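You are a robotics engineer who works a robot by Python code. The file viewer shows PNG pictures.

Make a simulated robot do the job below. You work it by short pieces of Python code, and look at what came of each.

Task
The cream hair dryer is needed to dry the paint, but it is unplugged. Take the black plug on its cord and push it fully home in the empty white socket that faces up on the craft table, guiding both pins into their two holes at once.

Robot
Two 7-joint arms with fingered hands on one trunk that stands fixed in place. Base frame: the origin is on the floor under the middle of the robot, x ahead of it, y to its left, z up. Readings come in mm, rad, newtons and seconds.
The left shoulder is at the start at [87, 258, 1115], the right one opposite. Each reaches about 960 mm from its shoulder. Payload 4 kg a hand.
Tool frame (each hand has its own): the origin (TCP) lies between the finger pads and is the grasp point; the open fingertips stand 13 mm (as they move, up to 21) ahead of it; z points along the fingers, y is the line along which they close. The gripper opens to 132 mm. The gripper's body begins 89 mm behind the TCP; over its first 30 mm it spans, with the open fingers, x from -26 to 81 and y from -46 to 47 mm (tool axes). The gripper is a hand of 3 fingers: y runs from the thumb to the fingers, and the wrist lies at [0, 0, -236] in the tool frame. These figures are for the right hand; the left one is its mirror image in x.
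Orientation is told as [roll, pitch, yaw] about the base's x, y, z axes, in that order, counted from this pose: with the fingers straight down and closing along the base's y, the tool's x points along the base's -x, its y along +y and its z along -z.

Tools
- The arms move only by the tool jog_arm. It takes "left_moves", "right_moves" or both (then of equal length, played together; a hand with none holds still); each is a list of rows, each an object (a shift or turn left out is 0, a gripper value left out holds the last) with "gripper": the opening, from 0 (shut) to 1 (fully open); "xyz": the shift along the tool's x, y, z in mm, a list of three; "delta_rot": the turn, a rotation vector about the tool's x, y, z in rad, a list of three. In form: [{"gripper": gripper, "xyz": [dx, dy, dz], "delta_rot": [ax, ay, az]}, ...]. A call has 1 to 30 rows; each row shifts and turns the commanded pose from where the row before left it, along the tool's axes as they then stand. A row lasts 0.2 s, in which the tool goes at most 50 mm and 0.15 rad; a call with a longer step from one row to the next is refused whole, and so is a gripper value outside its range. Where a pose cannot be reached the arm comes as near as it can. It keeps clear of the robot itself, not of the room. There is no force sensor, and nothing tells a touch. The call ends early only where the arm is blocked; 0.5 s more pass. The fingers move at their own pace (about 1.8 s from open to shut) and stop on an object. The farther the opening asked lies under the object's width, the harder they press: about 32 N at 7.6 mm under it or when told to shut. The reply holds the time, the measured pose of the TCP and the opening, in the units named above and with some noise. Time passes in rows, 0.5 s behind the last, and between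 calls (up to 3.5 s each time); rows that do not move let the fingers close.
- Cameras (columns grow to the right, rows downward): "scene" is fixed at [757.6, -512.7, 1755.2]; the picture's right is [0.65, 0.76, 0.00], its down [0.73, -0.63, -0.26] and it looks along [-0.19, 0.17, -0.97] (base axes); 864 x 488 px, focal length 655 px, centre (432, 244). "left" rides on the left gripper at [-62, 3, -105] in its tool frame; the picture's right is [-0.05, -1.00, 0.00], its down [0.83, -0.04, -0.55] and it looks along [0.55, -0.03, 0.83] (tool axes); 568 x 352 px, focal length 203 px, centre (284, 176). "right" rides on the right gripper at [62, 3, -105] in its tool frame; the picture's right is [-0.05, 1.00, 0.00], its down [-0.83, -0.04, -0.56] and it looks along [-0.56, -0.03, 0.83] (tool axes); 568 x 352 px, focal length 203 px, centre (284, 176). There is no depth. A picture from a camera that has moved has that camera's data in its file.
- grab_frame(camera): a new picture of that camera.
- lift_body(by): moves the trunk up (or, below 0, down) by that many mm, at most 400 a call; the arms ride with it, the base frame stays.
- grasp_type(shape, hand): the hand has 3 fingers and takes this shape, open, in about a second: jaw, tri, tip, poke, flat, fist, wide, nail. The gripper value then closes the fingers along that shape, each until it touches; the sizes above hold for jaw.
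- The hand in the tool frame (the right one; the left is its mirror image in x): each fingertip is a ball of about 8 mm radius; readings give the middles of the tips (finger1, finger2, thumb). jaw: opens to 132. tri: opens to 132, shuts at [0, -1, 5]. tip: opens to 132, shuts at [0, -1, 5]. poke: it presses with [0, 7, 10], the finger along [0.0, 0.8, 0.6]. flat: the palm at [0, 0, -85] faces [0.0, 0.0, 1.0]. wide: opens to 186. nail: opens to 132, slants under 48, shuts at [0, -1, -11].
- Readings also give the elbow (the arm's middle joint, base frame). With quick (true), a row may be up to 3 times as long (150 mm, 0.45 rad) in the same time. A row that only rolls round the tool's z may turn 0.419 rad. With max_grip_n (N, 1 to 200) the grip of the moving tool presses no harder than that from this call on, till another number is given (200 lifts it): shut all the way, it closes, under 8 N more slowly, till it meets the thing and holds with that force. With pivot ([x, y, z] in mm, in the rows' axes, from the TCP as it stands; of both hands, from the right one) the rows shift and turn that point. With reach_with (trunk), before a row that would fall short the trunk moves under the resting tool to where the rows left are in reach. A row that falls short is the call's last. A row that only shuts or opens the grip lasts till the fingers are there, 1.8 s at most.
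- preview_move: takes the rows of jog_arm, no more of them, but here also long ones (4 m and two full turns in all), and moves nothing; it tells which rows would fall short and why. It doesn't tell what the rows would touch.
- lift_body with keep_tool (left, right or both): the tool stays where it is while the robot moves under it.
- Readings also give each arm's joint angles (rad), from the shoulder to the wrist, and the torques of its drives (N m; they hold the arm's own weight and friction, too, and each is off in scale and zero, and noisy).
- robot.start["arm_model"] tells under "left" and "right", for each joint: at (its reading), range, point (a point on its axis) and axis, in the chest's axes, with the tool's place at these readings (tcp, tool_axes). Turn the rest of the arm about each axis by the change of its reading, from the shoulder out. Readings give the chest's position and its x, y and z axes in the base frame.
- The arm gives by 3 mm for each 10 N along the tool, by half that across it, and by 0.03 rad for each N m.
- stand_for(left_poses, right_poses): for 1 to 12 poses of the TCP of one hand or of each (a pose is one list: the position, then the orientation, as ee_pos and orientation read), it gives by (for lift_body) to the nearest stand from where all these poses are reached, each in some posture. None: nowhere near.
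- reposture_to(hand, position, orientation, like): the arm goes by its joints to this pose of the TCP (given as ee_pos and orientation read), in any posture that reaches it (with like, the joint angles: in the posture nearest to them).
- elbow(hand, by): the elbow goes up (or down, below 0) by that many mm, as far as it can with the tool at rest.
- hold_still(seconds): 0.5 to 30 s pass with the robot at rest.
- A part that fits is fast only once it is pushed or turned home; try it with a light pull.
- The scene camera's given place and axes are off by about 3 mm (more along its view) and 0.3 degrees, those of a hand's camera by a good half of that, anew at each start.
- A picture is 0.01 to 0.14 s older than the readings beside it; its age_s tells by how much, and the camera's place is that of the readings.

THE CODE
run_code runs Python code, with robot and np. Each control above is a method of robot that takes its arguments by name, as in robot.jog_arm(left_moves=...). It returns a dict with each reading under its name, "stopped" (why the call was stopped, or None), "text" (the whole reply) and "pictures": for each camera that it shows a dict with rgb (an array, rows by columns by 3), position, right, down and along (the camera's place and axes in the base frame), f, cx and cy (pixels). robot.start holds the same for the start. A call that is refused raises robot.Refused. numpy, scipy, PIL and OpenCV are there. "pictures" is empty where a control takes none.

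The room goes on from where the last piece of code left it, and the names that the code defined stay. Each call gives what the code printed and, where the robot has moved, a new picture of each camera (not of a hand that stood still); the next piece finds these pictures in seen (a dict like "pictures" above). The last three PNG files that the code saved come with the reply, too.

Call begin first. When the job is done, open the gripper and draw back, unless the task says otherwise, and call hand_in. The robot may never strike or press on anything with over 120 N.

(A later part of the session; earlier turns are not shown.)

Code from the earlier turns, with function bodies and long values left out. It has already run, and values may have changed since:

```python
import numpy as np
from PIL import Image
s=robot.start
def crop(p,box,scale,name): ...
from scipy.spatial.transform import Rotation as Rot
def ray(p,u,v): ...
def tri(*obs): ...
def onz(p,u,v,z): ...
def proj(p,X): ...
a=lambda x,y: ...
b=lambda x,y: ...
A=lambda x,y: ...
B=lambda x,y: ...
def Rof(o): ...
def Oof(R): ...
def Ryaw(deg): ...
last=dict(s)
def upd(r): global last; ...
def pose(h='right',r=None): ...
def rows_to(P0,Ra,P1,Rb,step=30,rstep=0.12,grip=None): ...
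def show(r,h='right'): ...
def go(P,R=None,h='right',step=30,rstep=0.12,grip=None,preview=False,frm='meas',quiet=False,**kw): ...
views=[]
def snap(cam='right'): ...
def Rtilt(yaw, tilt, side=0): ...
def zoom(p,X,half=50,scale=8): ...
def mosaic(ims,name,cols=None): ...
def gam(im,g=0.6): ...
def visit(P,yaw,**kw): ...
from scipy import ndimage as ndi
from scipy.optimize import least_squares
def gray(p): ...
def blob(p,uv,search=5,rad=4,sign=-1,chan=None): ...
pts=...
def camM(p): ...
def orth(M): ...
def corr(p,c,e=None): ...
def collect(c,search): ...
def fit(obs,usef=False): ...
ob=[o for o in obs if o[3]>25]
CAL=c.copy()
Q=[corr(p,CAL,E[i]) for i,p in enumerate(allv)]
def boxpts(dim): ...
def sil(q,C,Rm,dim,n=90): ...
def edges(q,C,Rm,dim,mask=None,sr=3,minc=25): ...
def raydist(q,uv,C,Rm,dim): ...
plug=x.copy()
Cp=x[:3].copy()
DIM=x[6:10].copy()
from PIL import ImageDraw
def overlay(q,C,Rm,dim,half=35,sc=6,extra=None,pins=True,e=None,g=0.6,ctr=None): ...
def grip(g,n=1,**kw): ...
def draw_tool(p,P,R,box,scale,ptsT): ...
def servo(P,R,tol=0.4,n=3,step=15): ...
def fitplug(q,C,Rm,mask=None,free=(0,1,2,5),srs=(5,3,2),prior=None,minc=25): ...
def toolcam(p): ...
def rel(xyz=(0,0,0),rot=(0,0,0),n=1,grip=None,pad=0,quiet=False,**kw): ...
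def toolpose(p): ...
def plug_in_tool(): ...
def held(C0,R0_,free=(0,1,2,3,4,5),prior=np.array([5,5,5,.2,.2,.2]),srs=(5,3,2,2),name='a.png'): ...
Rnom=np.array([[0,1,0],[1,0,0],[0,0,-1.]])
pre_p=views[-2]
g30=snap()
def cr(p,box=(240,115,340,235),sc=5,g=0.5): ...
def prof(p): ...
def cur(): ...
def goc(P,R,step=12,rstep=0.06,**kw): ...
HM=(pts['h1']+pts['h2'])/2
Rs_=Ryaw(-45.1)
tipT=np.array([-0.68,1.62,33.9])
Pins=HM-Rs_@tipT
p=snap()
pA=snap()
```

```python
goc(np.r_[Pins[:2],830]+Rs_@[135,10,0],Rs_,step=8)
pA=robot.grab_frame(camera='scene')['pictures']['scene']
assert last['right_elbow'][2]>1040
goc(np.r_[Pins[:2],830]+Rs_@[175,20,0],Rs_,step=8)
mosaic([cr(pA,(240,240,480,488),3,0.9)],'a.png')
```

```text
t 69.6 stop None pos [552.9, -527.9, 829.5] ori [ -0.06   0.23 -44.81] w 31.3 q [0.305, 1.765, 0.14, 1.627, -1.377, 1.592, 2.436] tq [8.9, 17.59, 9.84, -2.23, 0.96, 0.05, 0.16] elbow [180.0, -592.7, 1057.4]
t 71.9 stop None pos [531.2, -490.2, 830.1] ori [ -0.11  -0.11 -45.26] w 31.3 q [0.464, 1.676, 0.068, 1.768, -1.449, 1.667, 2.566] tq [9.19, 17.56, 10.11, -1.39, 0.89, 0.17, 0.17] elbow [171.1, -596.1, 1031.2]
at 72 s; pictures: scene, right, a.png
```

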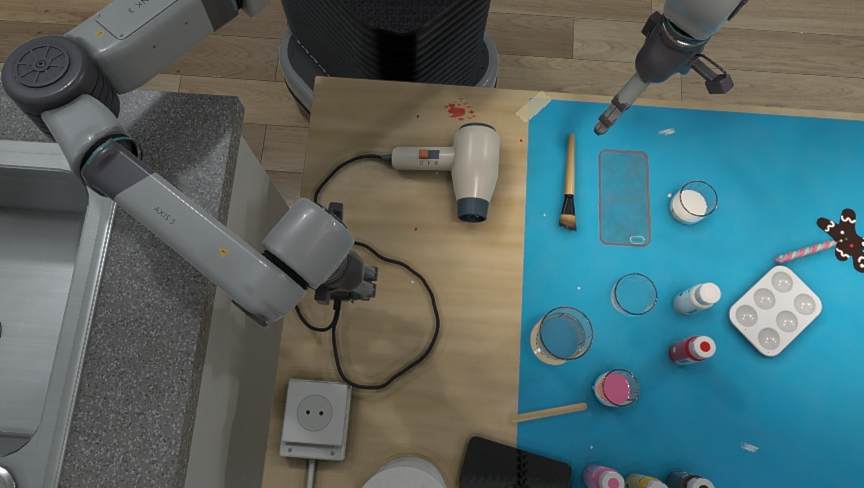

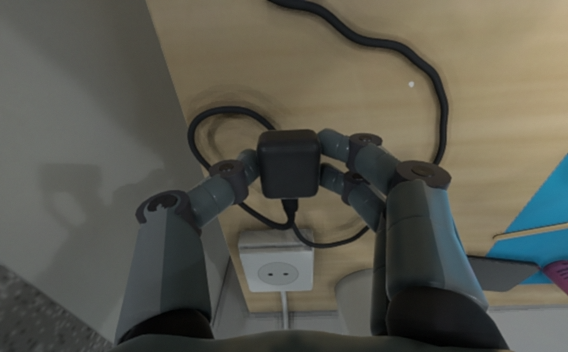

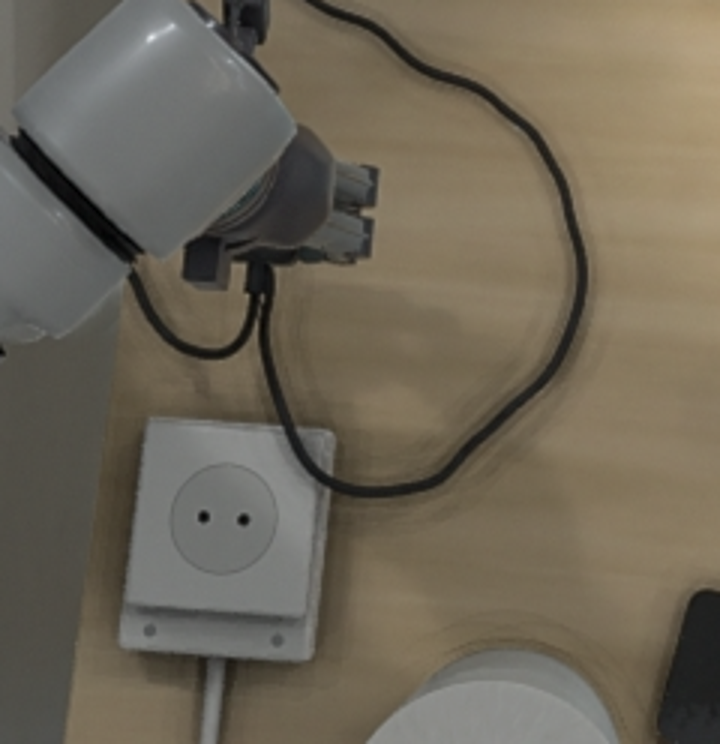

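```python
r=upd(robot.elbow(hand='right',by=60));show(r)
if r['right_elbow'][2]>1055:
    goc(np.r_[Pins[:2],825]+Rs_@[200,35,0],Rs_,step=8)
pA=robot.grab_frame(camera='scene')['pictures']['scene']
mosaic([cr(pA,(240,240,480,488),3,0.9)],'a.png')
```

```text
t 73.0 stop None pos [530.3, -491.2, 830.2] ori [ -0.11  -0.11 -45.26] w 31.4 q [0.508, 1.897, -0.127, 1.78, -1.262, 1.473, 2.52] tq [8.76, 16.6, 9.73, -3.09, 0.77, 0.2, 0.1] elbow [162.7, -584.0, 1094.2]
t 74.8 stop None pos [526.0, -461.3, 827.9] ori [ -0.11  -0.11 -45.26] w 31.4 q [0.457, 1.915, -0.075, 1.845, -1.253, 1.449, 2.595] tq [8.08, 15.98, 9.37, -3.46, 0.94, 0.14, 0.12] elbow [166.9, -579.0, 1104.3]
at 75 s; pictures: scene, right, a.png
```

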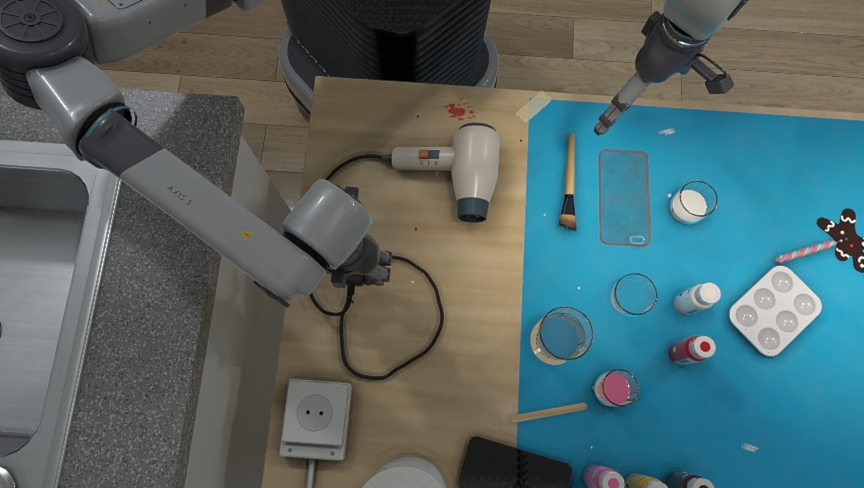

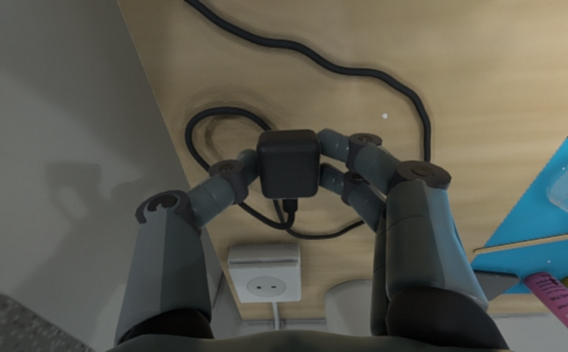

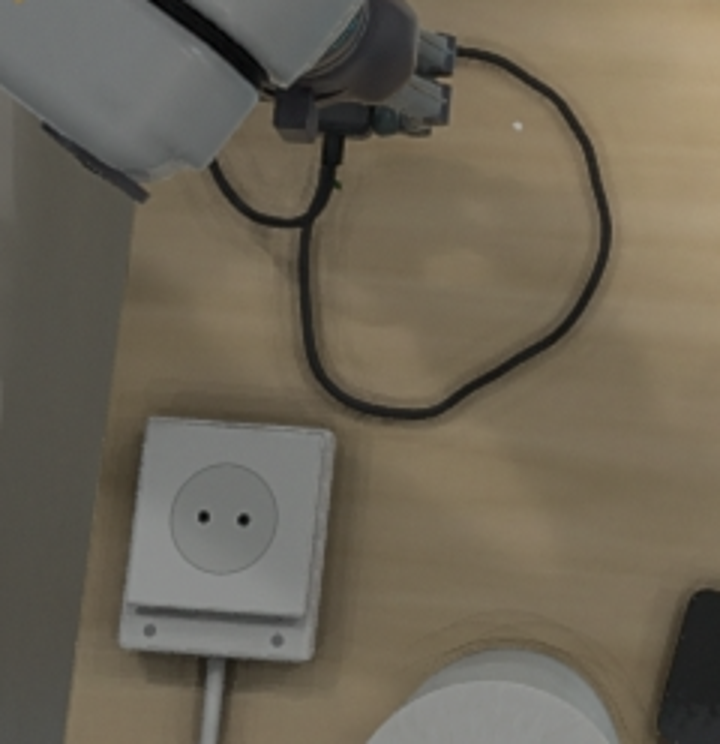

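```python
goc(np.r_[Pins[:2],836]+Rs_@[130,0,0],Rs_,step=8)
pA=snap()
goc(np.r_[Pins[:2],836]+Rs_@[60,0,0],Rs_,step=8)
mosaic([Image.fromarray(pA['rgb'])],'a.png')
```

```text
t 77.3 stop None pos [551.1, -537.1, 834.3] ori [ -0.06   0.   -44.86] w 31.4 q [0.407, 1.904, -0.066, 1.62, -1.243, 1.482, 2.377] tq [8.94, 17.55, 9.54, -3.08, 0.8, 0.0, 0.15] elbow [173.4, -581.4, 1098.4]
t 79.7 stop None pos [597.9, -588.1, 836.6] ori [  0.4   -0.23 -44.75] w 31.4 q [0.086, 1.997, 0.115, 1.354, -1.122, 1.424, 2.203] tq [10.81, 18.06, 9.15, -4.29, 0.88, -0.05, 0.13] elbow [214.9, -566.0, 1115.5]
at 80 s; pictures: scene, right, a.png
```

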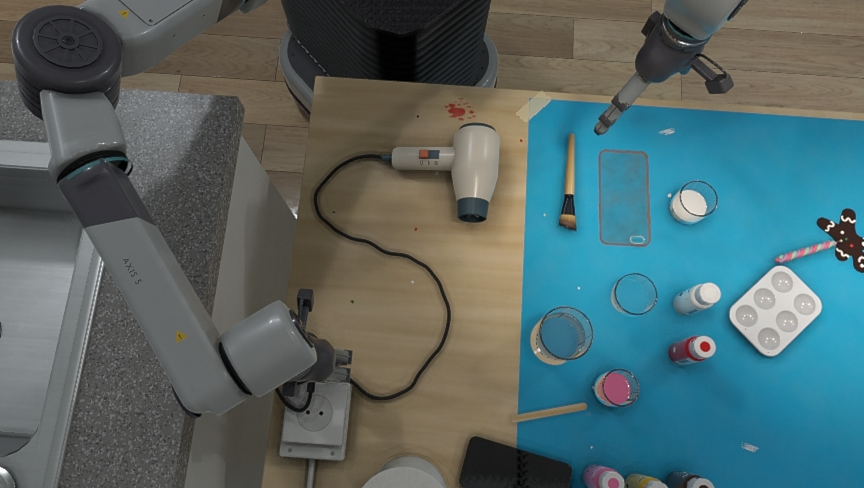

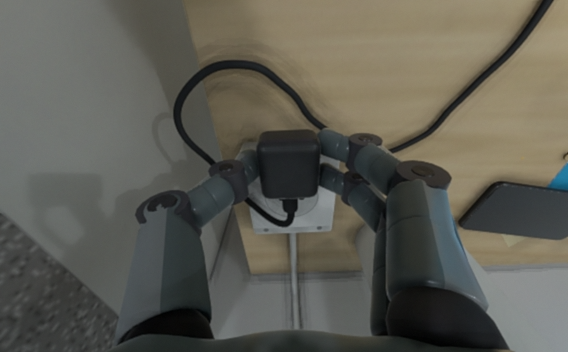

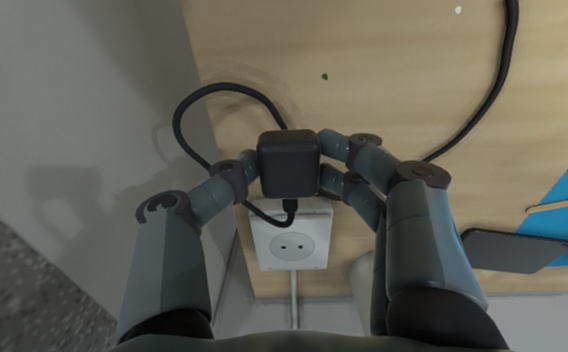

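```python
goc(np.r_[Pins[:2],836]+Rs_@[30,0,0],Rs_,step=8)
pA=snap()
goc(np.r_[Pins[:2],836],Rs_,step=6)
pB=snap()
mosaic([cr(pA,(150,40,420,260),3,0.8),cr(pB,(150,40,420,260),3,0.8)],'a.png')
```

```text
t 80.9 stop None pos [620.7, -607.2, 835.9] ori [  0.06   0.   -45.15] w 31.4 q [-0.063, 2.056, 0.175, 1.216, -1.044, 1.412, 2.122] tq [13.21, 16.65, 8.16, -4.57, 0.73, -0.05, 0.22] elbow [247.5, -555.7, 1116.7]
t 82.2 stop None pos [639.0, -629.1, 835.2] ori [ -0.34   0.23 -45.09] w 31.4 q [-0.199, 2.108, 0.22, 1.07, -0.967, 1.414, 2.035] tq [14.31, 15.2, 7.76, -5.18, 0.8, 0.08, 0.17] elbow [272.3, -549.6, 1117.4]
at 82 s; pictures: scene, right, a.png
```

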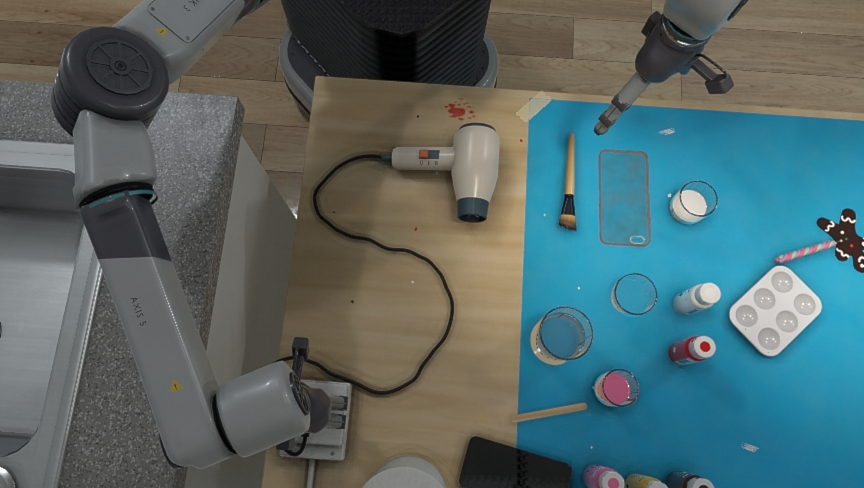

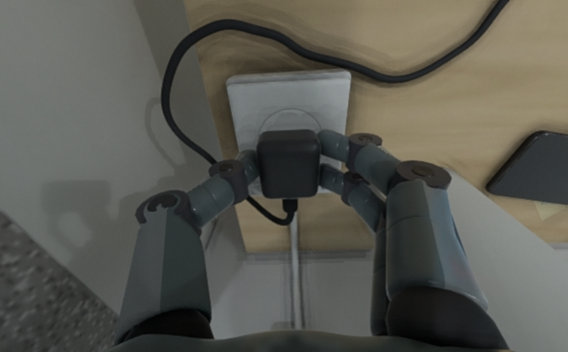

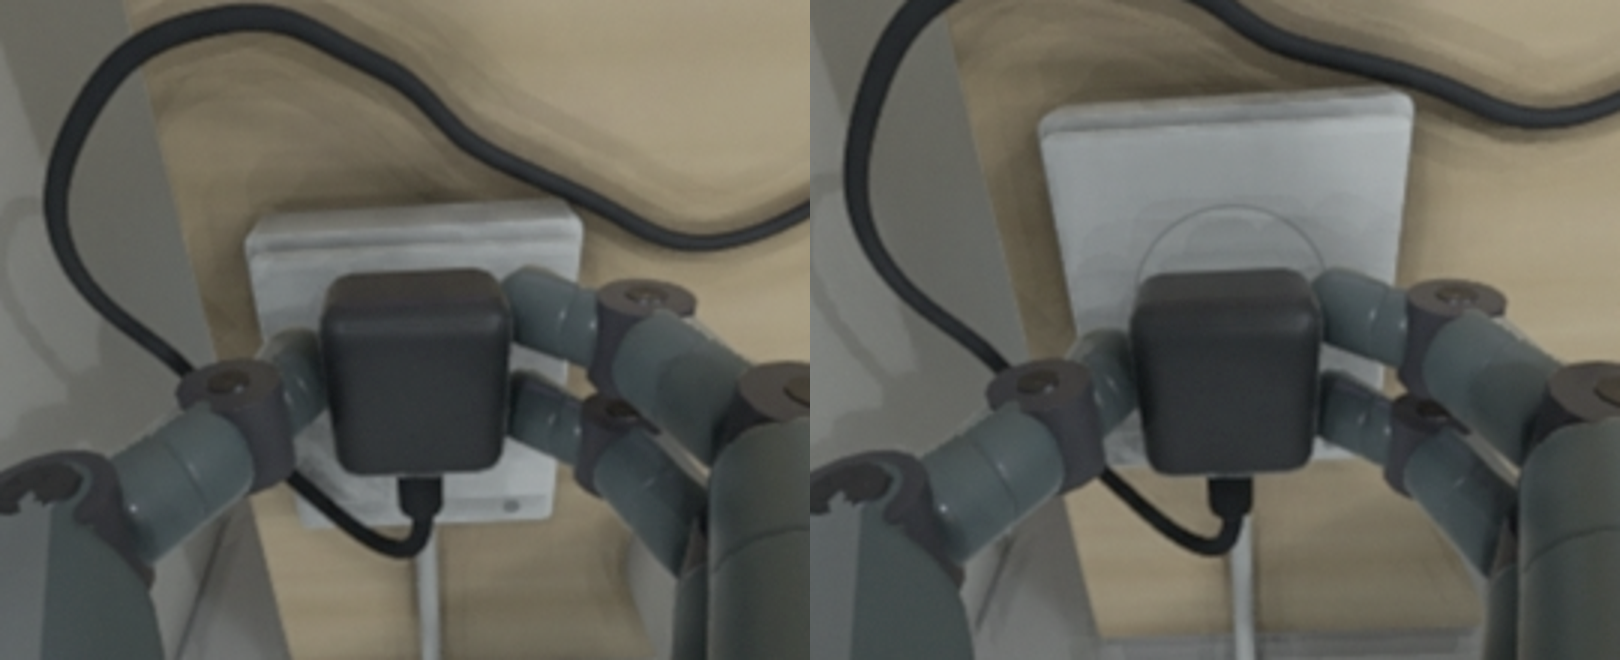

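```python
ey=(pts['h2']-pts['h1']);ey[2]=0;ey/=np.linalg.norm(ey);ex=np.array([-ey[1],ey[0],0]) # ex toward the robot, like tool x
def ringpts(q,ctr,R0r=26,angs=np.arange(0,360,6),w=4,minc=4):
    g=gray(q);out=[];rr=np.arange(R0r-w,R0r+w+.01,0.1)
    for a_ in np.radians(angs):
        d=np.cos(a_)*ex+np.sin(a_)*ey;pr=0
        for da in(-0.025,0,0.025):
            dd=np.cos(a_+da)*ex+np.sin(a_+da)*ey
            uv=proj(q,ctr+rr[:,None]*dd)-0.5
            pr=pr+ndi.map_coordinates(g,[uv[:,1],uv[:,0]],order=3)/3
        n=12;sc_=(pr[:-2*n]+pr[2*n:])/2-pr[n:-n];k=sc_.argmax()
        if sc_[k]<minc or k in(0,len(sc_)-1):continue
        X=ctr+rr[k+n]*d;out.append(X)
    return np.array(out)
def circfit(P,R=None):
    A=np.c_[(P-HM)@ex,(P-HM)@ey]
    f=(lambda x:np.hypot(*(A-x[:2]).T)-x[2]) if R is None else (lambda x:np.hypot(*(A-x[:2]).T)-R)
    o=least_squares(f,[0,0,26] if R is None else [0,0],loss='soft_l1',f_scale=0.15);return o.x,np.median(np.abs(o.fun)),len(P)
for i in(3,7,8,9,10,11,12):
    P=ringpts(Q[i],HM,26);hh=[onz(Q[i],*o_[2],HM[2]) for o_ in ob if o_[0]==i and o_[1][0]=='h'];hm_=np.mean(hh,0)-HM
    x_,m_,n_=circfit(P)
    print(i,x_,round(m_,2),n_,'holes',round(hm_@ex,2),round(hm_@ey,2), 'front arc',circfit(ringpts(Q[i],HM,26,np.arange(-60,61,4)),x_[2])[0])
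```

```text
3 [ 0.09 -0.06 24.61] 0.09 58 holes 0.03 -0.01 front arc [ 0.07 -0.06]
7 [ 0.02 -0.01 24.71] 0.02 60 holes 0.02 0.03 front arc [ 0.04 -0.01]
8 [ 0.04 -0.02 24.78] 0.04 60 holes 0.02 0.0 front arc [0.04 0.  ]
9 [ 0.02  0.04 24.88] 0.04 60 holes -0.0 0.05 front arc [-0.    0.03]
10 [ 0.14 -0.01 24.73] 0.05 60 holes 0.1 -0.03 front arc [ 0.11 -0.02]
11 [ 0.03 -0.05 24.75] 0.05 60 holes -0.03 -0.07 front arc [ 0.01 -0.06]
12 [-0.05  0.01 24.65] 0.1 58 holes -0.09 0.04 front arc [-0.06  0.01]
at 82 s; pictures: none, as the robot has not moved
```

```python
def rectify(q,O,U,Vv,ur,vr,res=0.08):
    uu,vv=np.meshgrid(np.arange(ur[0],ur[1],res),np.arange(vr[0],vr[1],res))
    uv=proj(q,O+uu[...,None]*U+vv[...,None]*Vv)-0.5
    return np.stack([ndi.map_coordinates(q['rgb'][...,k].astype(float),[uv[...,1],uv[...,0]],order=3) for k in range(3)],-1)
Rp0=Rot.from_euler('z',plug[5]).as_matrix()
ims=[]
for i in(5,4,7,9):
    a_=rectify(Q[i],Cp+Rp0@[-9.5,0,0],Rp0[:,1],np.array([0,0,-1.]),(-15,15),(5,38))
    lo,hi=np.percentile(a_[200:],[1,99.5]);im=Image.fromarray(np.clip((a_-lo)/(hi-lo)*255,0,255).astype(np.uint8));d=ImageDraw.Draw(im)
    for yv in(-2,2):
        for z in range(0,im.height,14): d.point([((yv+15)/.08,z),((yv+15)/.08,z+1),((yv+15)/.08,z+2)],fill=(255,0,0))
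    d.line([(0,(30.85-5)/.08),(20,(30.85-5)/.08)],fill=(255,0,0));ims.append(im)
a_=rectify(Q[14],Cp,Rp0[:,0],np.array([0,0,-1.]),(-15,15),(5,38))
lo,hi=np.percentile(a_[300:],[1,99.5]);im=Image.fromarray(np.clip((a_-lo)/(hi-lo)*255,0,255).astype(np.uint8));d=ImageDraw.Draw(im)
for yv in(-11.5,-7.5,7.5,11.5):
    for z in range(0,im.height,14): d.point([((yv+15)/.08,z),((yv+15)/.08,z+1),((yv+15)/.08,z+2)],fill=(255,0,0))
ims.append(im)
mosaic(ims,'a.png',3)
mosaic([cr(pre_p),cr(g30),cr(pB)],'b.png')
def align(n=2,name=None):
    out=[]
    for k in range(n):
        p,C,Rm=held(np.array([-0.6,1.6,3.2]),Rnom,free=(0,1,2,5),srs=(3,2),name=name)
        q=corr(p,CAL);P,R=toolpose(p)
        x_,m_,n_=circfit(ringpts(q,HM,24.8,np.arange(-60,61,3),w=5),24.8)
        hole=HM+x_[0]*ex+x_[1]*ey
        tip=P+R@(C+Rm@[0,0,-DIM[2]-19]);d=hole-tip;pl=R@Rm[:,0]
        out.append([d@ex,d@ey,-d[2],44.91-np.degrees(np.arctan2(pl[1],pl[0]))])
        print('  ring',x_,round(m_,2),n_,'need move ex,ey / height / yaw',np.array(out[-1]),'tool',P,np.degrees(Oof(R)))
    return np.mean(out,0)
al=align(2,'c.png')
```

```text
plug in tool [-0.75  1.35  3.08] rot [0.  0.  0.5] pin mid tip [-0.75  1.35 33.92] res 0.1 88
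  ring [0.1  0.31] 0.04 41 need move ex,ey / height / yaw [-1.8   2.08  9.36  0.6 ] tool [ 640.69 -627.86  835.72] [ -0.41   0.19 -45.18]
plug in tool [-0.75  1.35  3.07] rot [0.   0.   0.53] pin mid tip [-0.75  1.35 33.91] res 0.11 88
  ring [0.12 0.33] 0.04 41 need move ex,ey / height / yaw [-1.78  2.1   9.37  0.62] tool [ 640.69 -627.86  835.72] [ -0.41   0.19 -45.18]
at 82 s; pictures: a.png, b.png, c.png
```

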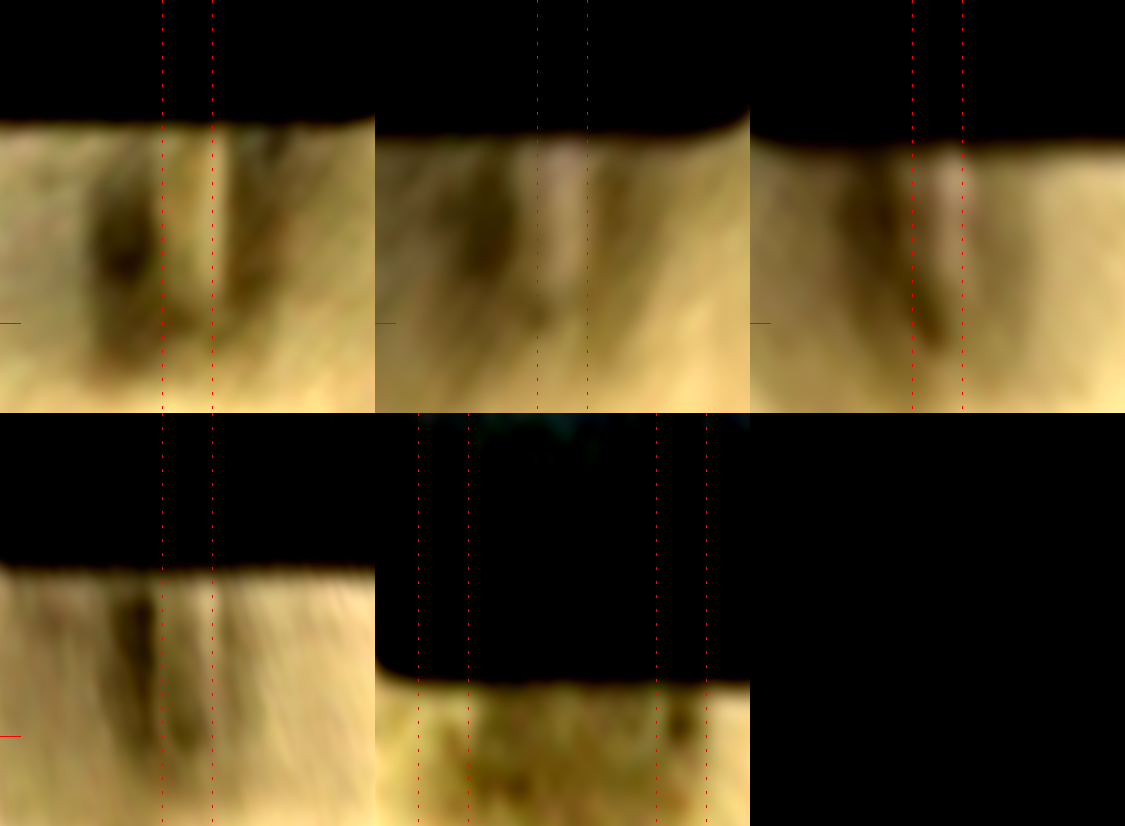

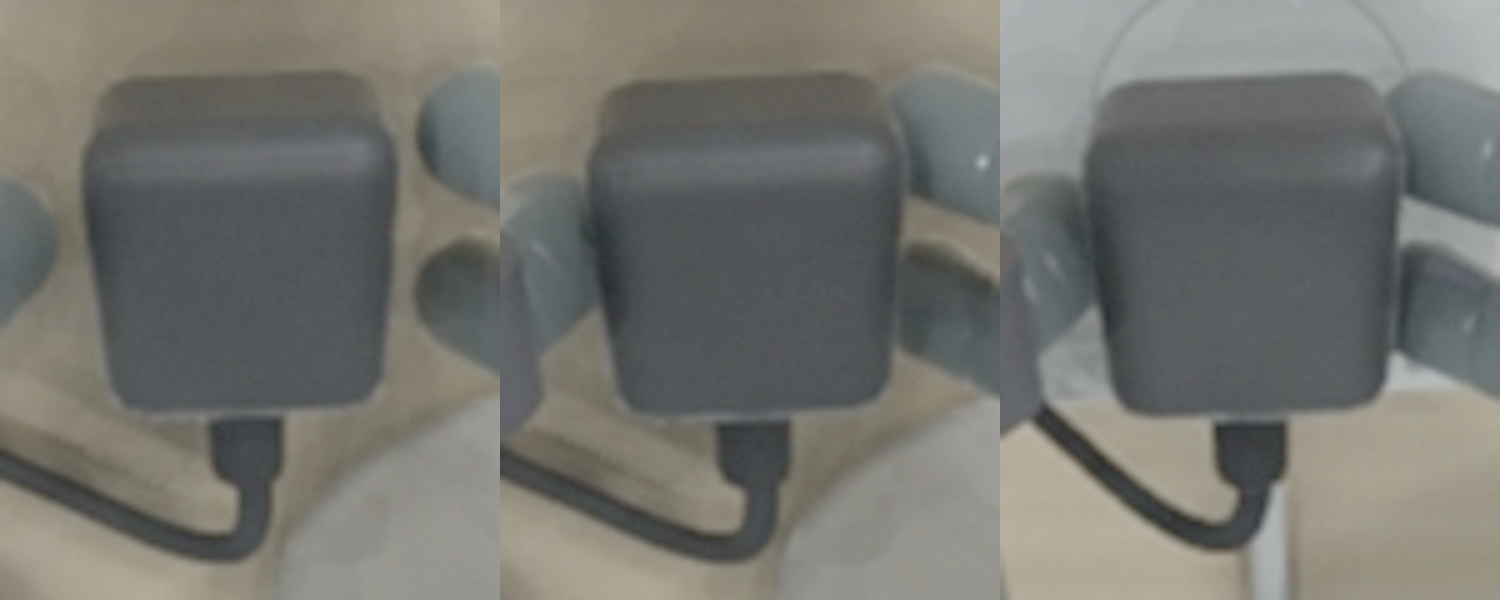

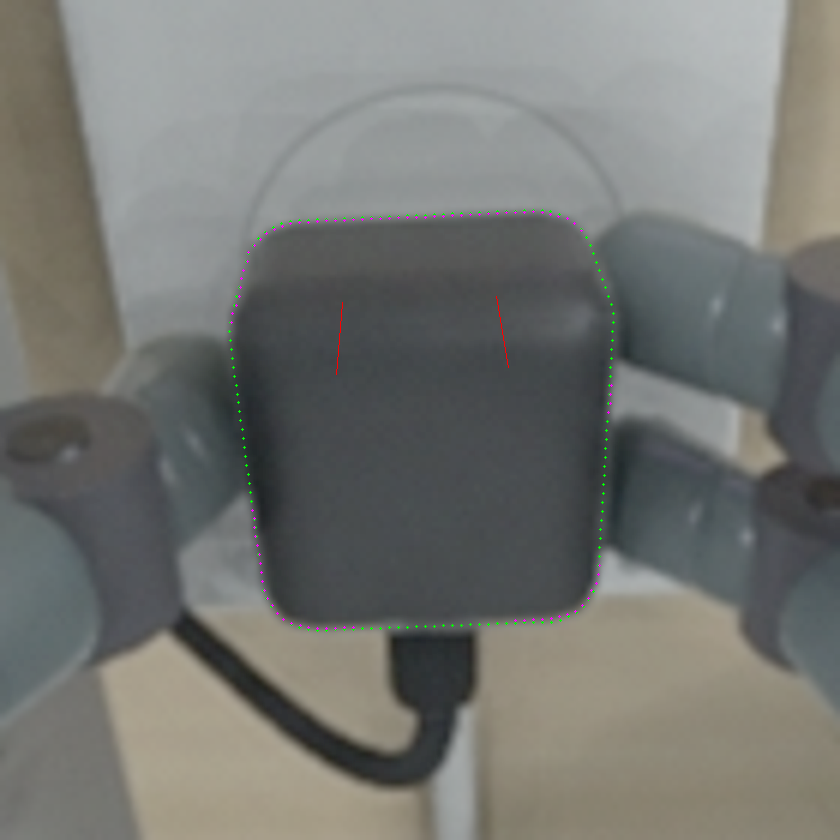

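```python
def correct(al,dz=0,tilt=True,gain=1,yaw=True):
    P,R=toolpose(views[-1]);o=Oof(R)
    w=np.array([-o[0]*tilt,-o[1]*tilt,np.radians(al[3])*yaw])*gain
    d=(al[0]*ex+al[1]*ey)*gain+[0,0,-dz]
    return rel(R.T@d,R.T@w,n=2,pad=2,pivot=[-0.7,1.4,34.])
correct(al,dz=5)
al=align(1)
```

```text
t 83.1 stop None pos [642.1, -627.7, 831.7] ori [  0.23   0.34 -44.58] w 31.4 q [-0.215, 2.107, 0.227, 1.063, -0.955, 1.403, 2.021] tq [14.01, 15.66, 7.44, -5.34, 0.76, -0.1, 0.22] elbow [271.6, -546.8, 1114.2]
plug in tool [-0.75  1.38  3.07] rot [0.  0.  0.6] pin mid tip [-0.75  1.38 33.92] res 0.1 88
  ring [0.2  0.04] 0.03 41 need move ex,ey / height / yaw [ 0.32 -0.61  2.62  0.14] tool [ 643.57 -627.94  828.96] [  0.26   0.3  -44.63]
at 83 s; pictures: scene, right
```

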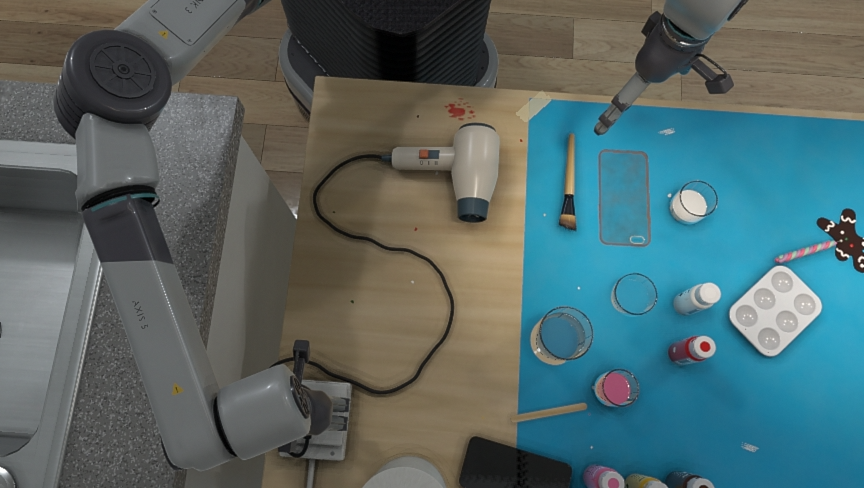

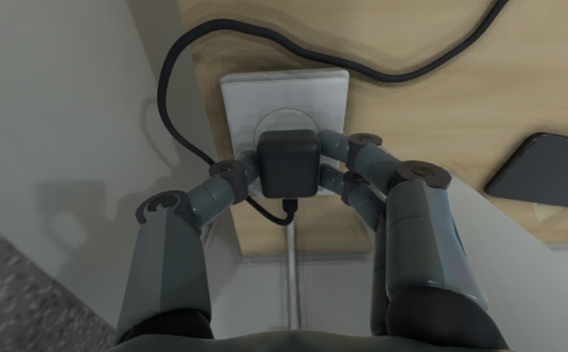

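```python
correct(al,dz=1.2,tilt=False,yaw=False,gain=0.9)
al=align(1)
```

```text
t 84.0 stop None pos [641.6, -629.9, 828.4] ori [  0.23   0.34 -44.58] w 31.4 q [-0.216, 2.105, 0.225, 1.066, -0.956, 1.398, 2.023] tq [13.46, 15.62, 7.34, -5.33, 0.83, 0.03, 0.17] elbow [273.0, -548.8, 1113.1]
plug in tool [-0.77  1.39  3.11] rot [0.  0.  0.7] pin mid tip [-0.77  1.39 33.96] res 0.09 89
  ring [-0.37 -0.57] 0.07 41 need move ex,ey / height / yaw [-0.24  0.08  2.75  0.19] tool [ 642.66 -628.88  829.13] [  0.25   0.33 -44.57]
at 84 s; pictures: scene
```

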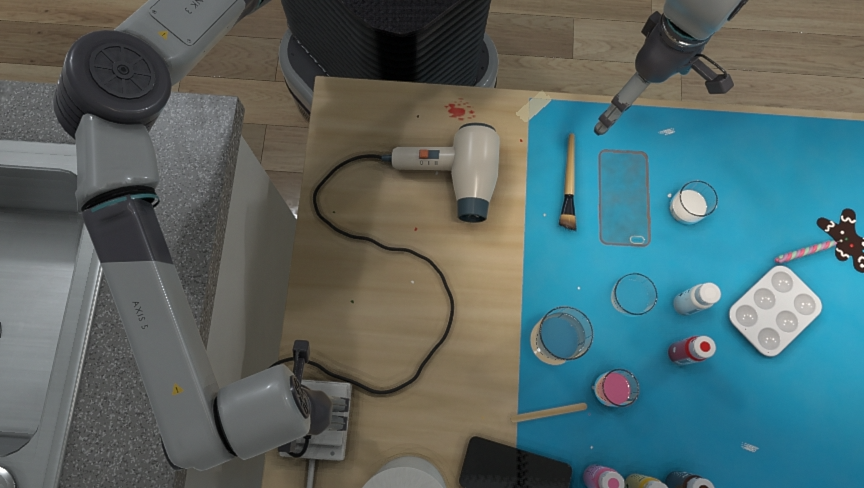

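```python
def sides(q,xs=np.arange(12,34,1.0),z=HM[2]):
    out=[];ch=q['rgb'].astype(float);g=ch[...,2]
    for sg in(-1,1):
        ys=np.arange(36,50,0.1);vals=[]
        for xx in xs:
            W=np.r_[HM[:2],z]+xx*ex+sg*ys[:,None]*ey;uv=proj(q,W)-0.5
            pr=ndi.map_coordinates(g,[uv[:,1],uv[:,0]],order=3);gr=-np.gradient(ndi.gaussian_filter1d(pr,3));gr[:8]=0;gr[-8:]=0;k=gr.argmax()
            w=np.clip(gr[max(k-15,0):k+16]-0.4*gr[k],0,None);vals.append((w*ys[max(k-15,0):k+16]).sum()/w.sum())
        out.append(sg*np.median(vals))
    return np.array(out)
for i in(9,10,11,12,8): 
    s_=sides(Q[i]);print(i,s_,s_[1]-s_[0])
for p in views[-6:]:
    q=corr(p,CAL);s_=sides(q);print(toolpose(p)[0],s_,s_[1]-s_[0],circfit(ringpts(q,HM,24.8,np.arange(-60,61,3),w=5),24.8)[0])
```

```text
9 [-41.8   42.19] 83.99312836511396
10 [-41.44  41.74] 83.18208298360027
11 [-41.2  45.2] 86.39961670298281
12 [-41.69  44.58] 86.2750607060803
8 [-44.95  41.23] 86.17823542643919
Traceback (most recent call last):
  File "code39", line 15, in <module>
    q=corr(p,CAL);s_=sides(q);print(toolpose(p)[0],s_,s_[1]-s_[0],circfit(ringpts(q,HM,24.8,np.arange(-60,61,3),w=5),24.8)[0])
                                                                  ~~~~~~~^^^^^^^^^^^^^^^^^^^^^^^^^^^^^^^^^^^^^^^^^^^^^^^^^
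  File "code35", line 16, in circfit
    A=np.c_[(P-HM)@ex,(P-HM)@ey]
             ~^~~
ValueError: operands could not be broadcast together with shapes (0,) (3,)
at 84 s; pictures: none, as the robot has not moved
```

```python
for k in range(len(views)-24,len(views)):
    p=views[k];P,R=toolpose(p)
    if np.linalg.norm(P[:2]-Pins[:2])>6: continue
    q=corr(p,CAL);s_=sides(q);rp=ringpts(q,HM,24.8,np.arange(-60,61,3),w=5)
    print(k,P,s_,round(s_[1]-s_[0],2),round(s_.mean(),2),circfit(rp,24.8)[0],circfit(rp)[0],'reading z',p['r']['right_ee_pos'][2])
```

```text
41 [ 643.43 -629.94  867.8 ] [-41.2   42.88] 84.07 0.84 [-0.6   0.69] [ 0.05  0.72 24.3 ] reading z 867.9
42 [ 643.43 -629.94  867.8 ] [-41.2   42.88] 84.07 0.84 [-0.6   0.68] [ 0.09  0.7  24.26] reading z 867.9
54 [ 640.69 -627.86  835.72] [-41.59  42.02] 83.6 0.21 [0.12 0.33] [-0.16  0.33 25.04] reading z 835.2
55 [ 640.69 -627.86  835.72] [-41.6   42.02] 83.62 0.21 [0.1  0.31] [-0.12  0.31 24.99] reading z 835.2
56 [ 640.69 -627.86  835.72] [-41.59  42.02] 83.61 0.21 [0.12 0.33] [-0.15  0.33 25.04] reading z 835.2
57 [ 643.57 -627.94  828.96] [-41.12  41.05] 82.17 -0.03 [0.2  0.04] [ 0.25  0.04 24.76] reading z 831.7
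58 [ 642.66 -628.88  829.13] [-42.45  40.99] 83.45 -0.73 [-0.37 -0.57] [-0.79 -0.57 25.15] reading z 828.4
at 84 s; pictures: none, as the robot has not moved
```

```python
def align(n=1,name=None,free=(0,1,2,5)):
    out=[]
    for k in range(n):
        p,C,Rm=held(np.array([-0.7,1.4,3.1]),Rnom,free=free,srs=(5,3,2),name=name)
        q=corr(p,CAL);P,R=toolpose(p)
        s_=sides(q,xs=np.arange(18,36,1.0));h=q['position'][2]-HM[2];dz=h*(83.6/(s_[1]-s_[0])-1)
        q['position']=q['position']+[0,0,dz];P=P+[0,0,dz]
        x_,m_,n_=circfit(ringpts(q,HM,24.8,np.arange(-40,41,3),w=5,minc=3),24.8)
        hole=HM+x_[0]*ex+x_[1]*ey
        tip=P+R@(C+Rm@[0,0,-DIM[2]-19]);d=hole-tip;pl=R@Rm[:,0]
        out.append([d@ex,d@ey,-d[2],44.91-np.degrees(np.arctan2(pl[1],pl[0]))])
        print('  dz',round(dz,2),'ring',x_,round(m_,2),n_,'need ex,ey / tip height / yaw',np.array(out[-1]),'tool',P,np.degrees(Oof(R)))
    return np.mean(out,0)
al=align()
correct(al,dz=2,tilt=False,yaw=False,gain=0.8)
al=align()
if np.hypot(*al[:2])<0.6:
    P,R=toolpose(views[-1]);rel(R.T@[0,0,-4.5],n=4,pad=2)
    al=align(name='a.png')
```

```text
plug in tool [-0.77  1.4   3.11] rot [0.  0.  0.7] pin mid tip [-0.77  1.4  33.95] res 0.1 89
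  dz 0.32 ring [-0.5  -0.61] 0.04 27 need ex,ey / tip height / yaw [-0.37  0.03  3.08  0.18] tool [ 642.66 -628.88  829.45] [  0.25   0.33 -44.57]
t 85.0 stop None pos [641.3, -628.6, 826.7] ori [  0.29   0.23 -44.63] w 31.4 q [-0.222, 2.105, 0.225, 1.065, -0.955, 1.395, 2.021] tq [14.55, 15.35, 7.27, -4.99, 0.75, 0.05, 0.23] elbow [273.0, -548.8, 1113.1]
plug in tool [-0.77  1.4   3.1 ] rot [0.   0.   0.75] pin mid tip [-0.77  1.4  33.94] res 0.1 89
  dz 0.65 ring [ 0.8  -0.03] 0.03 27 need ex,ey / tip height / yaw [0.27 0.14 1.07 0.28] tool [ 642.52 -628.04  827.44] [  0.21   0.28 -44.62]
t 86.3 stop None pos [643.6, -630.2, 821.0] ori [  0.29   0.29 -44.52] w 31.9 q [-0.229, 2.103, 0.225, 1.068, -0.955, 1.386, 2.021] tq [14.62, 14.85, 7.31, -5.1, 0.79, 0.01, 0.22] elbow [271.7, -545.0, 1112.2]
plug in tool [-0.73  1.35  2.96] rot [0.   0.   0.82] pin mid tip [-0.73  1.35 33.8 ] res 0.13 90
  dz 2.12 ring [0.84 0.32] 0.07 27 need ex,ey / tip height / yaw [-0.04 -0.42 -3.17  0.35] tool [ 642.95 -627.21  823.05] [  0.34   0.32 -44.61]
at 86 s; pictures: scene, right, a.png
```

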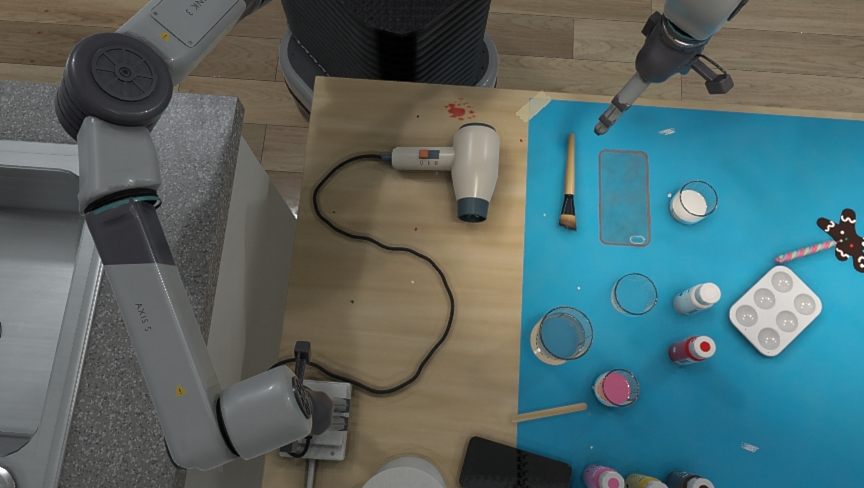

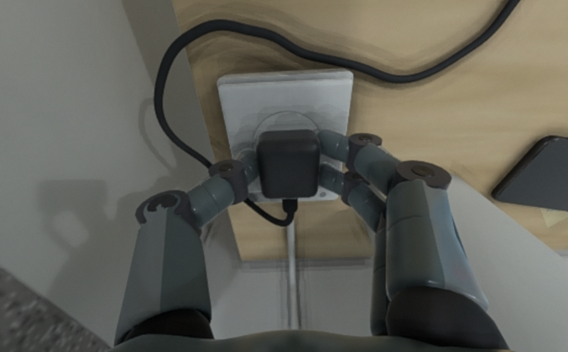

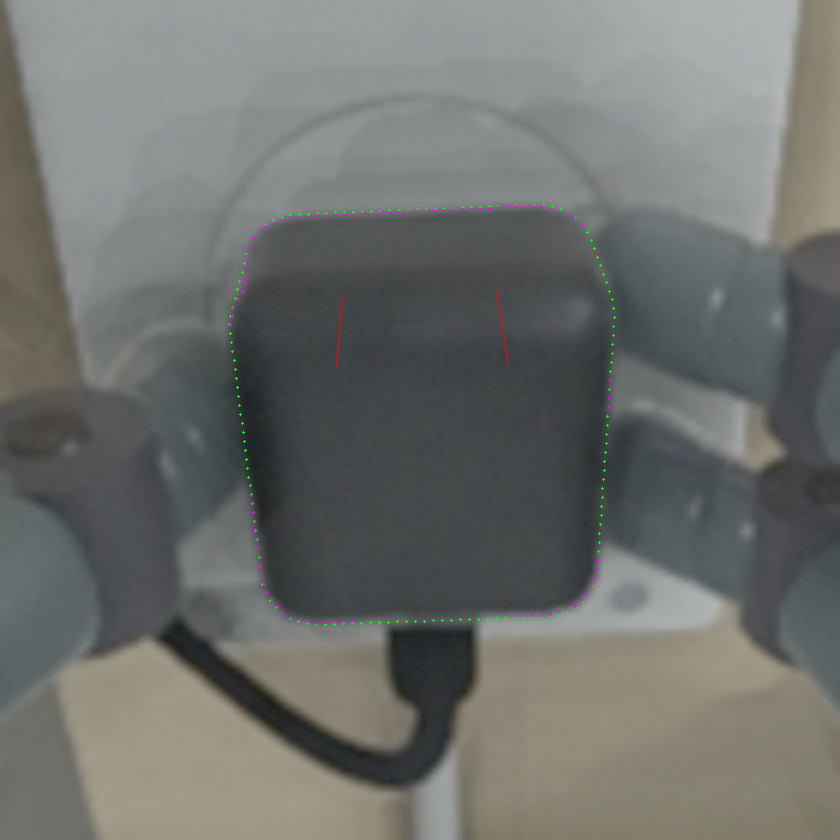

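```python
cz=-3.4
def push(d,n=4,name=None):
    global cz
    P,R=toolpose(views[-1]);r=rel(R.T@[0,0,-d],n=n,pad=2);cz-=d
    al=align(name=name);print('  commanded tip height',round(cz,1),'lag',round(al[2]-cz,1));return al
al=push(5)
if al[2]-cz<3: al=push(5,name='a.png')
```

```text
t 87.6 stop None pos [641.8, -627.6, 820.9] ori [  0.23   0.23 -44.69] w 31.7 q [-0.236, 2.107, 0.225, 1.068, -0.953, 1.381, 2.023] tq [12.17, 13.48, 6.28, -3.54, 0.97, -0.17, 0.12] elbow [274.5, -549.3, 1111.7]
plug in tool [-0.73  1.15  2.66] rot [0.   0.   0.81] pin mid tip [-0.73  1.15 33.5 ] res 0.12 90
  dz 1.5 ring [-1.22 -0.74] 0.06 27 need ex,ey / tip height / yaw [-0.13 -0.63 -4.61  0.38] tool [ 643.81 -628.91  821.32] [  0.23   0.06 -44.65]
  commanded tip height -8.4 lag 3.8
at 88 s; pictures: scene
```

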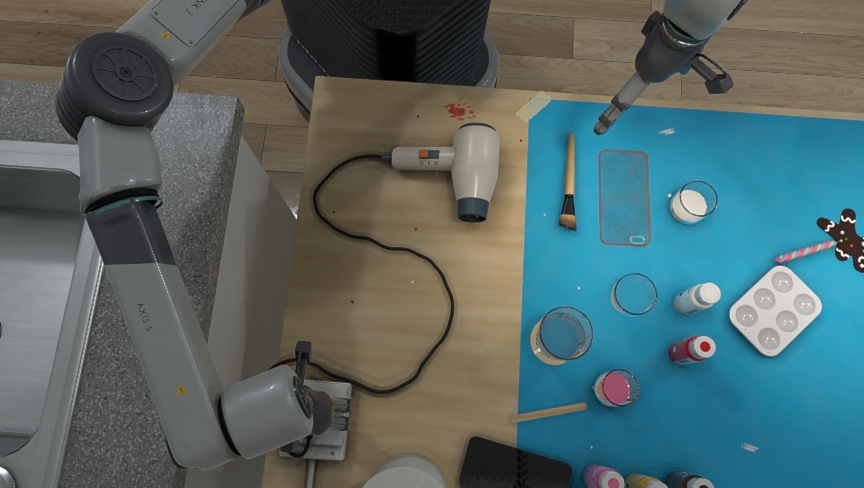

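```python
am=s['arm_model']['right']
def jac(r):
    qq=np.array(r['right_joint angles'])-np.array(am['at']);Rm=np.eye(3);t=np.zeros(3);ax=[];po=[]
    for k in range(7):
        a_=np.array(am['axis'][k]);p_=np.array(am['point'][k]);ax.append(Rm@a_);po.append(Rm@p_+t)
        Rk=Rot.from_rotvec(a_/np.linalg.norm(a_)*qq[k]).as_matrix();t=t+Rm@(p_-Rk@p_);Rm=Rm@Rk
    tcp=Rm@np.array(am['tcp'])+t;Cx=np.array(r['chest axes']).T
    return np.array([Cx@np.cross(a_,tcp-p_)/1000 for a_,p_ in zip(ax,po)]),Cx@tcp+r['chest position']
tq0=np.array([14.58,15.1,7.29,-5.05,0.77,0.03,0.22])
def force(r=None):
    r=r or last;J,tcp=jac(r);dt=np.array(r['right_joint torques'])-tq0
    W=1/np.array([.6,.6,.4,.4,.1,.1,.05]);F=np.linalg.lstsq(J*W[:,None],dt*W,rcond=None)[0]
    return np.array([F@ex,F@ey,F[2]])
print(jac(last)[1],force())
al=push(3);print(force())
al=push(3,name='a.png');print(force())
```

```text
[ 638.63 -626.43  825.87] [ 0.21  2.31 -5.6 ]
t 88.9 stop None pos [643.4, -628.2, 819.2] ori [  0.23   0.11 -44.69] w 31.9 q [-0.241, 2.107, 0.225, 1.066, -0.951, 1.375, 2.023] tq [9.86, 13.98, 6.29, -3.09, 1.22, -0.44, 0.2] elbow [275.3, -548.4, 1115.6]
plug in tool [-0.74  0.84  2.47] rot [0.   0.   0.79] pin mid tip [-0.74  0.84 33.31] res 0.1 84
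  dz 1.14 ring [-0.37 -0.26] 0.09 27 need ex,ey / tip height / yaw [-0.11 -0.55 -5.64  0.37] tool [ 643.78 -627.78  820.09] [  0.13   0.12 -44.67]
  commanded tip height -11.4 lag 5.8
[-0.18  4.42 -8.53]
t 90.2 stop None pos [642.3, -629.4, 816.8] ori [  0.29   0.11 -44.58] w 31.9 q [-0.239, 2.101, 0.223, 1.07, -0.953, 1.372, 2.021] tq [12.21, 12.73, 5.92, -4.24, 0.48, -0.05, 0.2] elbow [274.0, -547.7, 1111.4]
plug in tool [-0.8   0.97  2.78] rot [0.   0.   1.03] pin mid tip [-0.8   0.97 33.62] res 0.1 84
  dz 2.22 ring [-0.63 -0.16] 0.06 27 need ex,ey / tip height / yaw [-0.03 -0.35 -8.93  0.5 ] tool [ 643.78 -628.23  817.11] [  0.27   0.18 -44.56]
  commanded tip height -14.4 lag 5.5
[-0.31  0.18 -5.05]
at 90 s; pictures: scene, right, a.png
```

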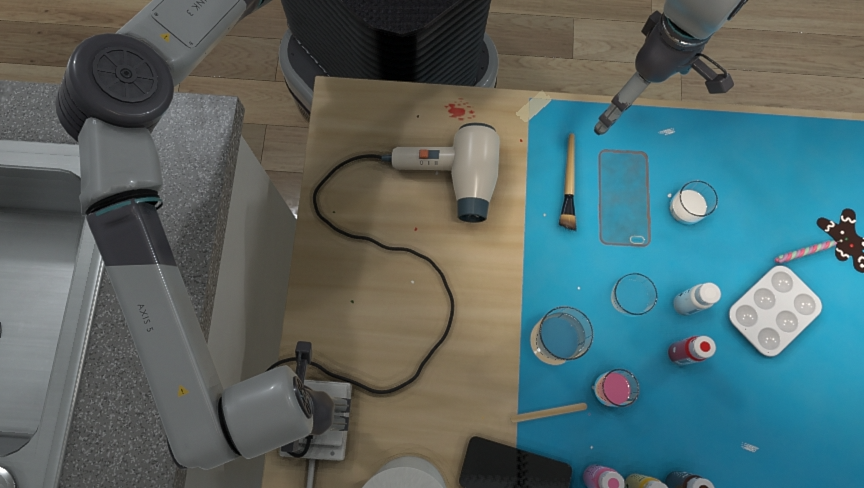

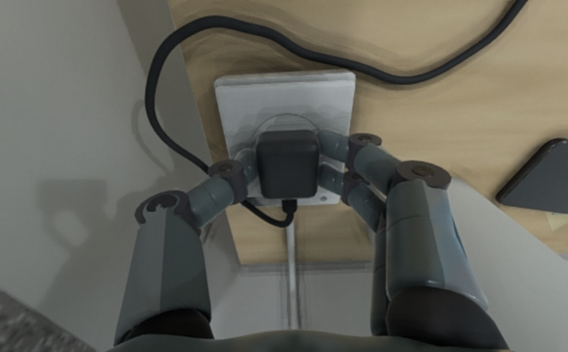

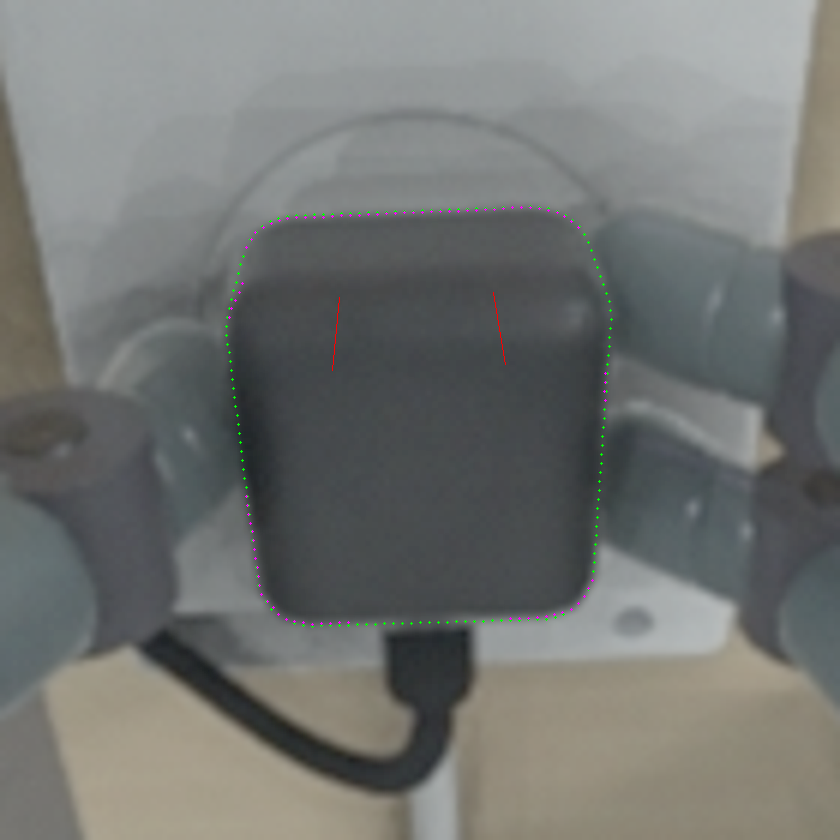

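```python
for k in range(4):
    al=push(3,name='a.png');F=force();print('F',F,'cam z',toolpose(views[-1])[0][2].round(1))
    if F[2]<-25 or last['stopped']: break
```

```text
t 91.5 stop None pos [642.2, -629.0, 813.0] ori [  0.4    0.17 -44.58] w 31.9 q [-0.243, 2.1, 0.223, 1.073, -0.953, 1.365, 2.021] tq [10.21, 12.93, 5.24, -4.14, 0.45, -0.03, 0.16] elbow [274.0, -547.7, 1111.4]
plug in tool [-0.76  0.97  2.61] rot [0.   0.   1.04] pin mid tip [-0.76  0.97 33.46] res 0.11 82
  dz 0.58 ring [-0.34 -0.71] 0.06 27 need ex,ey / tip height / yaw [ -0.23  -0.28 -11.26   0.65] tool [ 642.94 -628.33  814.62] [  0.34   0.04 -44.71]
  commanded tip height -17.4 lag 6.1
F [-0.18  0.48 -7.26] cam z 814.0
t 92.8 stop None pos [642.7, -628.9, 812.2] ori [  0.4    0.06 -44.52] w 32.0 q [-0.248, 2.101, 0.223, 1.072, -0.949, 1.363, 2.021] tq [8.96, 11.85, 4.51, -2.64, 0.46, -0.23, 0.17] elbow [277.3, -547.9, 1110.9]
plug in tool [-0.76  0.91  2.45] rot [0.   0.   1.04] pin mid tip [-0.76  0.91 33.3 ] res 0.13 80
  dz 2.0 ring [-0.64  0.64] 0.04 27 need ex,ey / tip height / yaw [ -0.21  -0.4  -11.96   0.66] tool [ 644.32 -627.46  813.76] [  0.25   0.12 -44.7 ]
  commanded tip height -20.4 lag 8.4
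F [ -0.31   2.   -11.47] cam z 811.8
t 94.1 stop None pos [642.5, -629.1, 811.3] ori [  0.4   -0.06 -44.52] w 32.3 q [-0.25, 2.101, 0.223, 1.072, -0.949, 1.36, 2.021] tq [7.41, 11.34, 3.78, -2.01, 0.39, -0.3, 0.21] elbow [277.3, -547.9, 1110.9]
plug in tool [-0.76  0.84  2.28] rot [0.   0.   1.01] pin mid tip [-0.76  0.84 33.12] res 0.1 79
  dz 2.02 ring [-0.47 -0.03] 0.04 27 need ex,ey / tip height / yaw [ -0.19  -0.36 -12.57   0.61] tool [ 643.7  -627.72  812.97] [  0.2   -0.05 -44.69]
  commanded tip height -23.4 lag 10.8
F [ -0.41   2.57 -14.42] cam z 810.9
t 95.4 stop None pos [642.3, -629.0, 811.0] ori [  0.4   -0.06 -44.58] w 33.0 q [-0.255, 2.101, 0.225, 1.07, -0.948, 1.356, 2.021] tq [5.98, 10.04, 3.33, -1.17, 0.44, -0.56, 0.19] elbow [277.7, -549.9, 1110.4]
plug in tool [-0.78  0.99  2.01] rot [0.   0.   0.96] pin mid tip [-0.78  0.99 32.85] res 0.12 80
  dz 1.23 ring [-0.18  1.02] 0.06 27 need ex,ey / tip height / yaw [ -0.14  -0.58 -13.22   0.54] tool [ 644.25 -626.83  812.05] [  0.4   -0.04 -44.67]
  commanded tip height -26.4 lag 13.2
F [ -0.97   4.07 -18.06] cam z 810.8
at 95 s; pictures: scene, right, a.png
```

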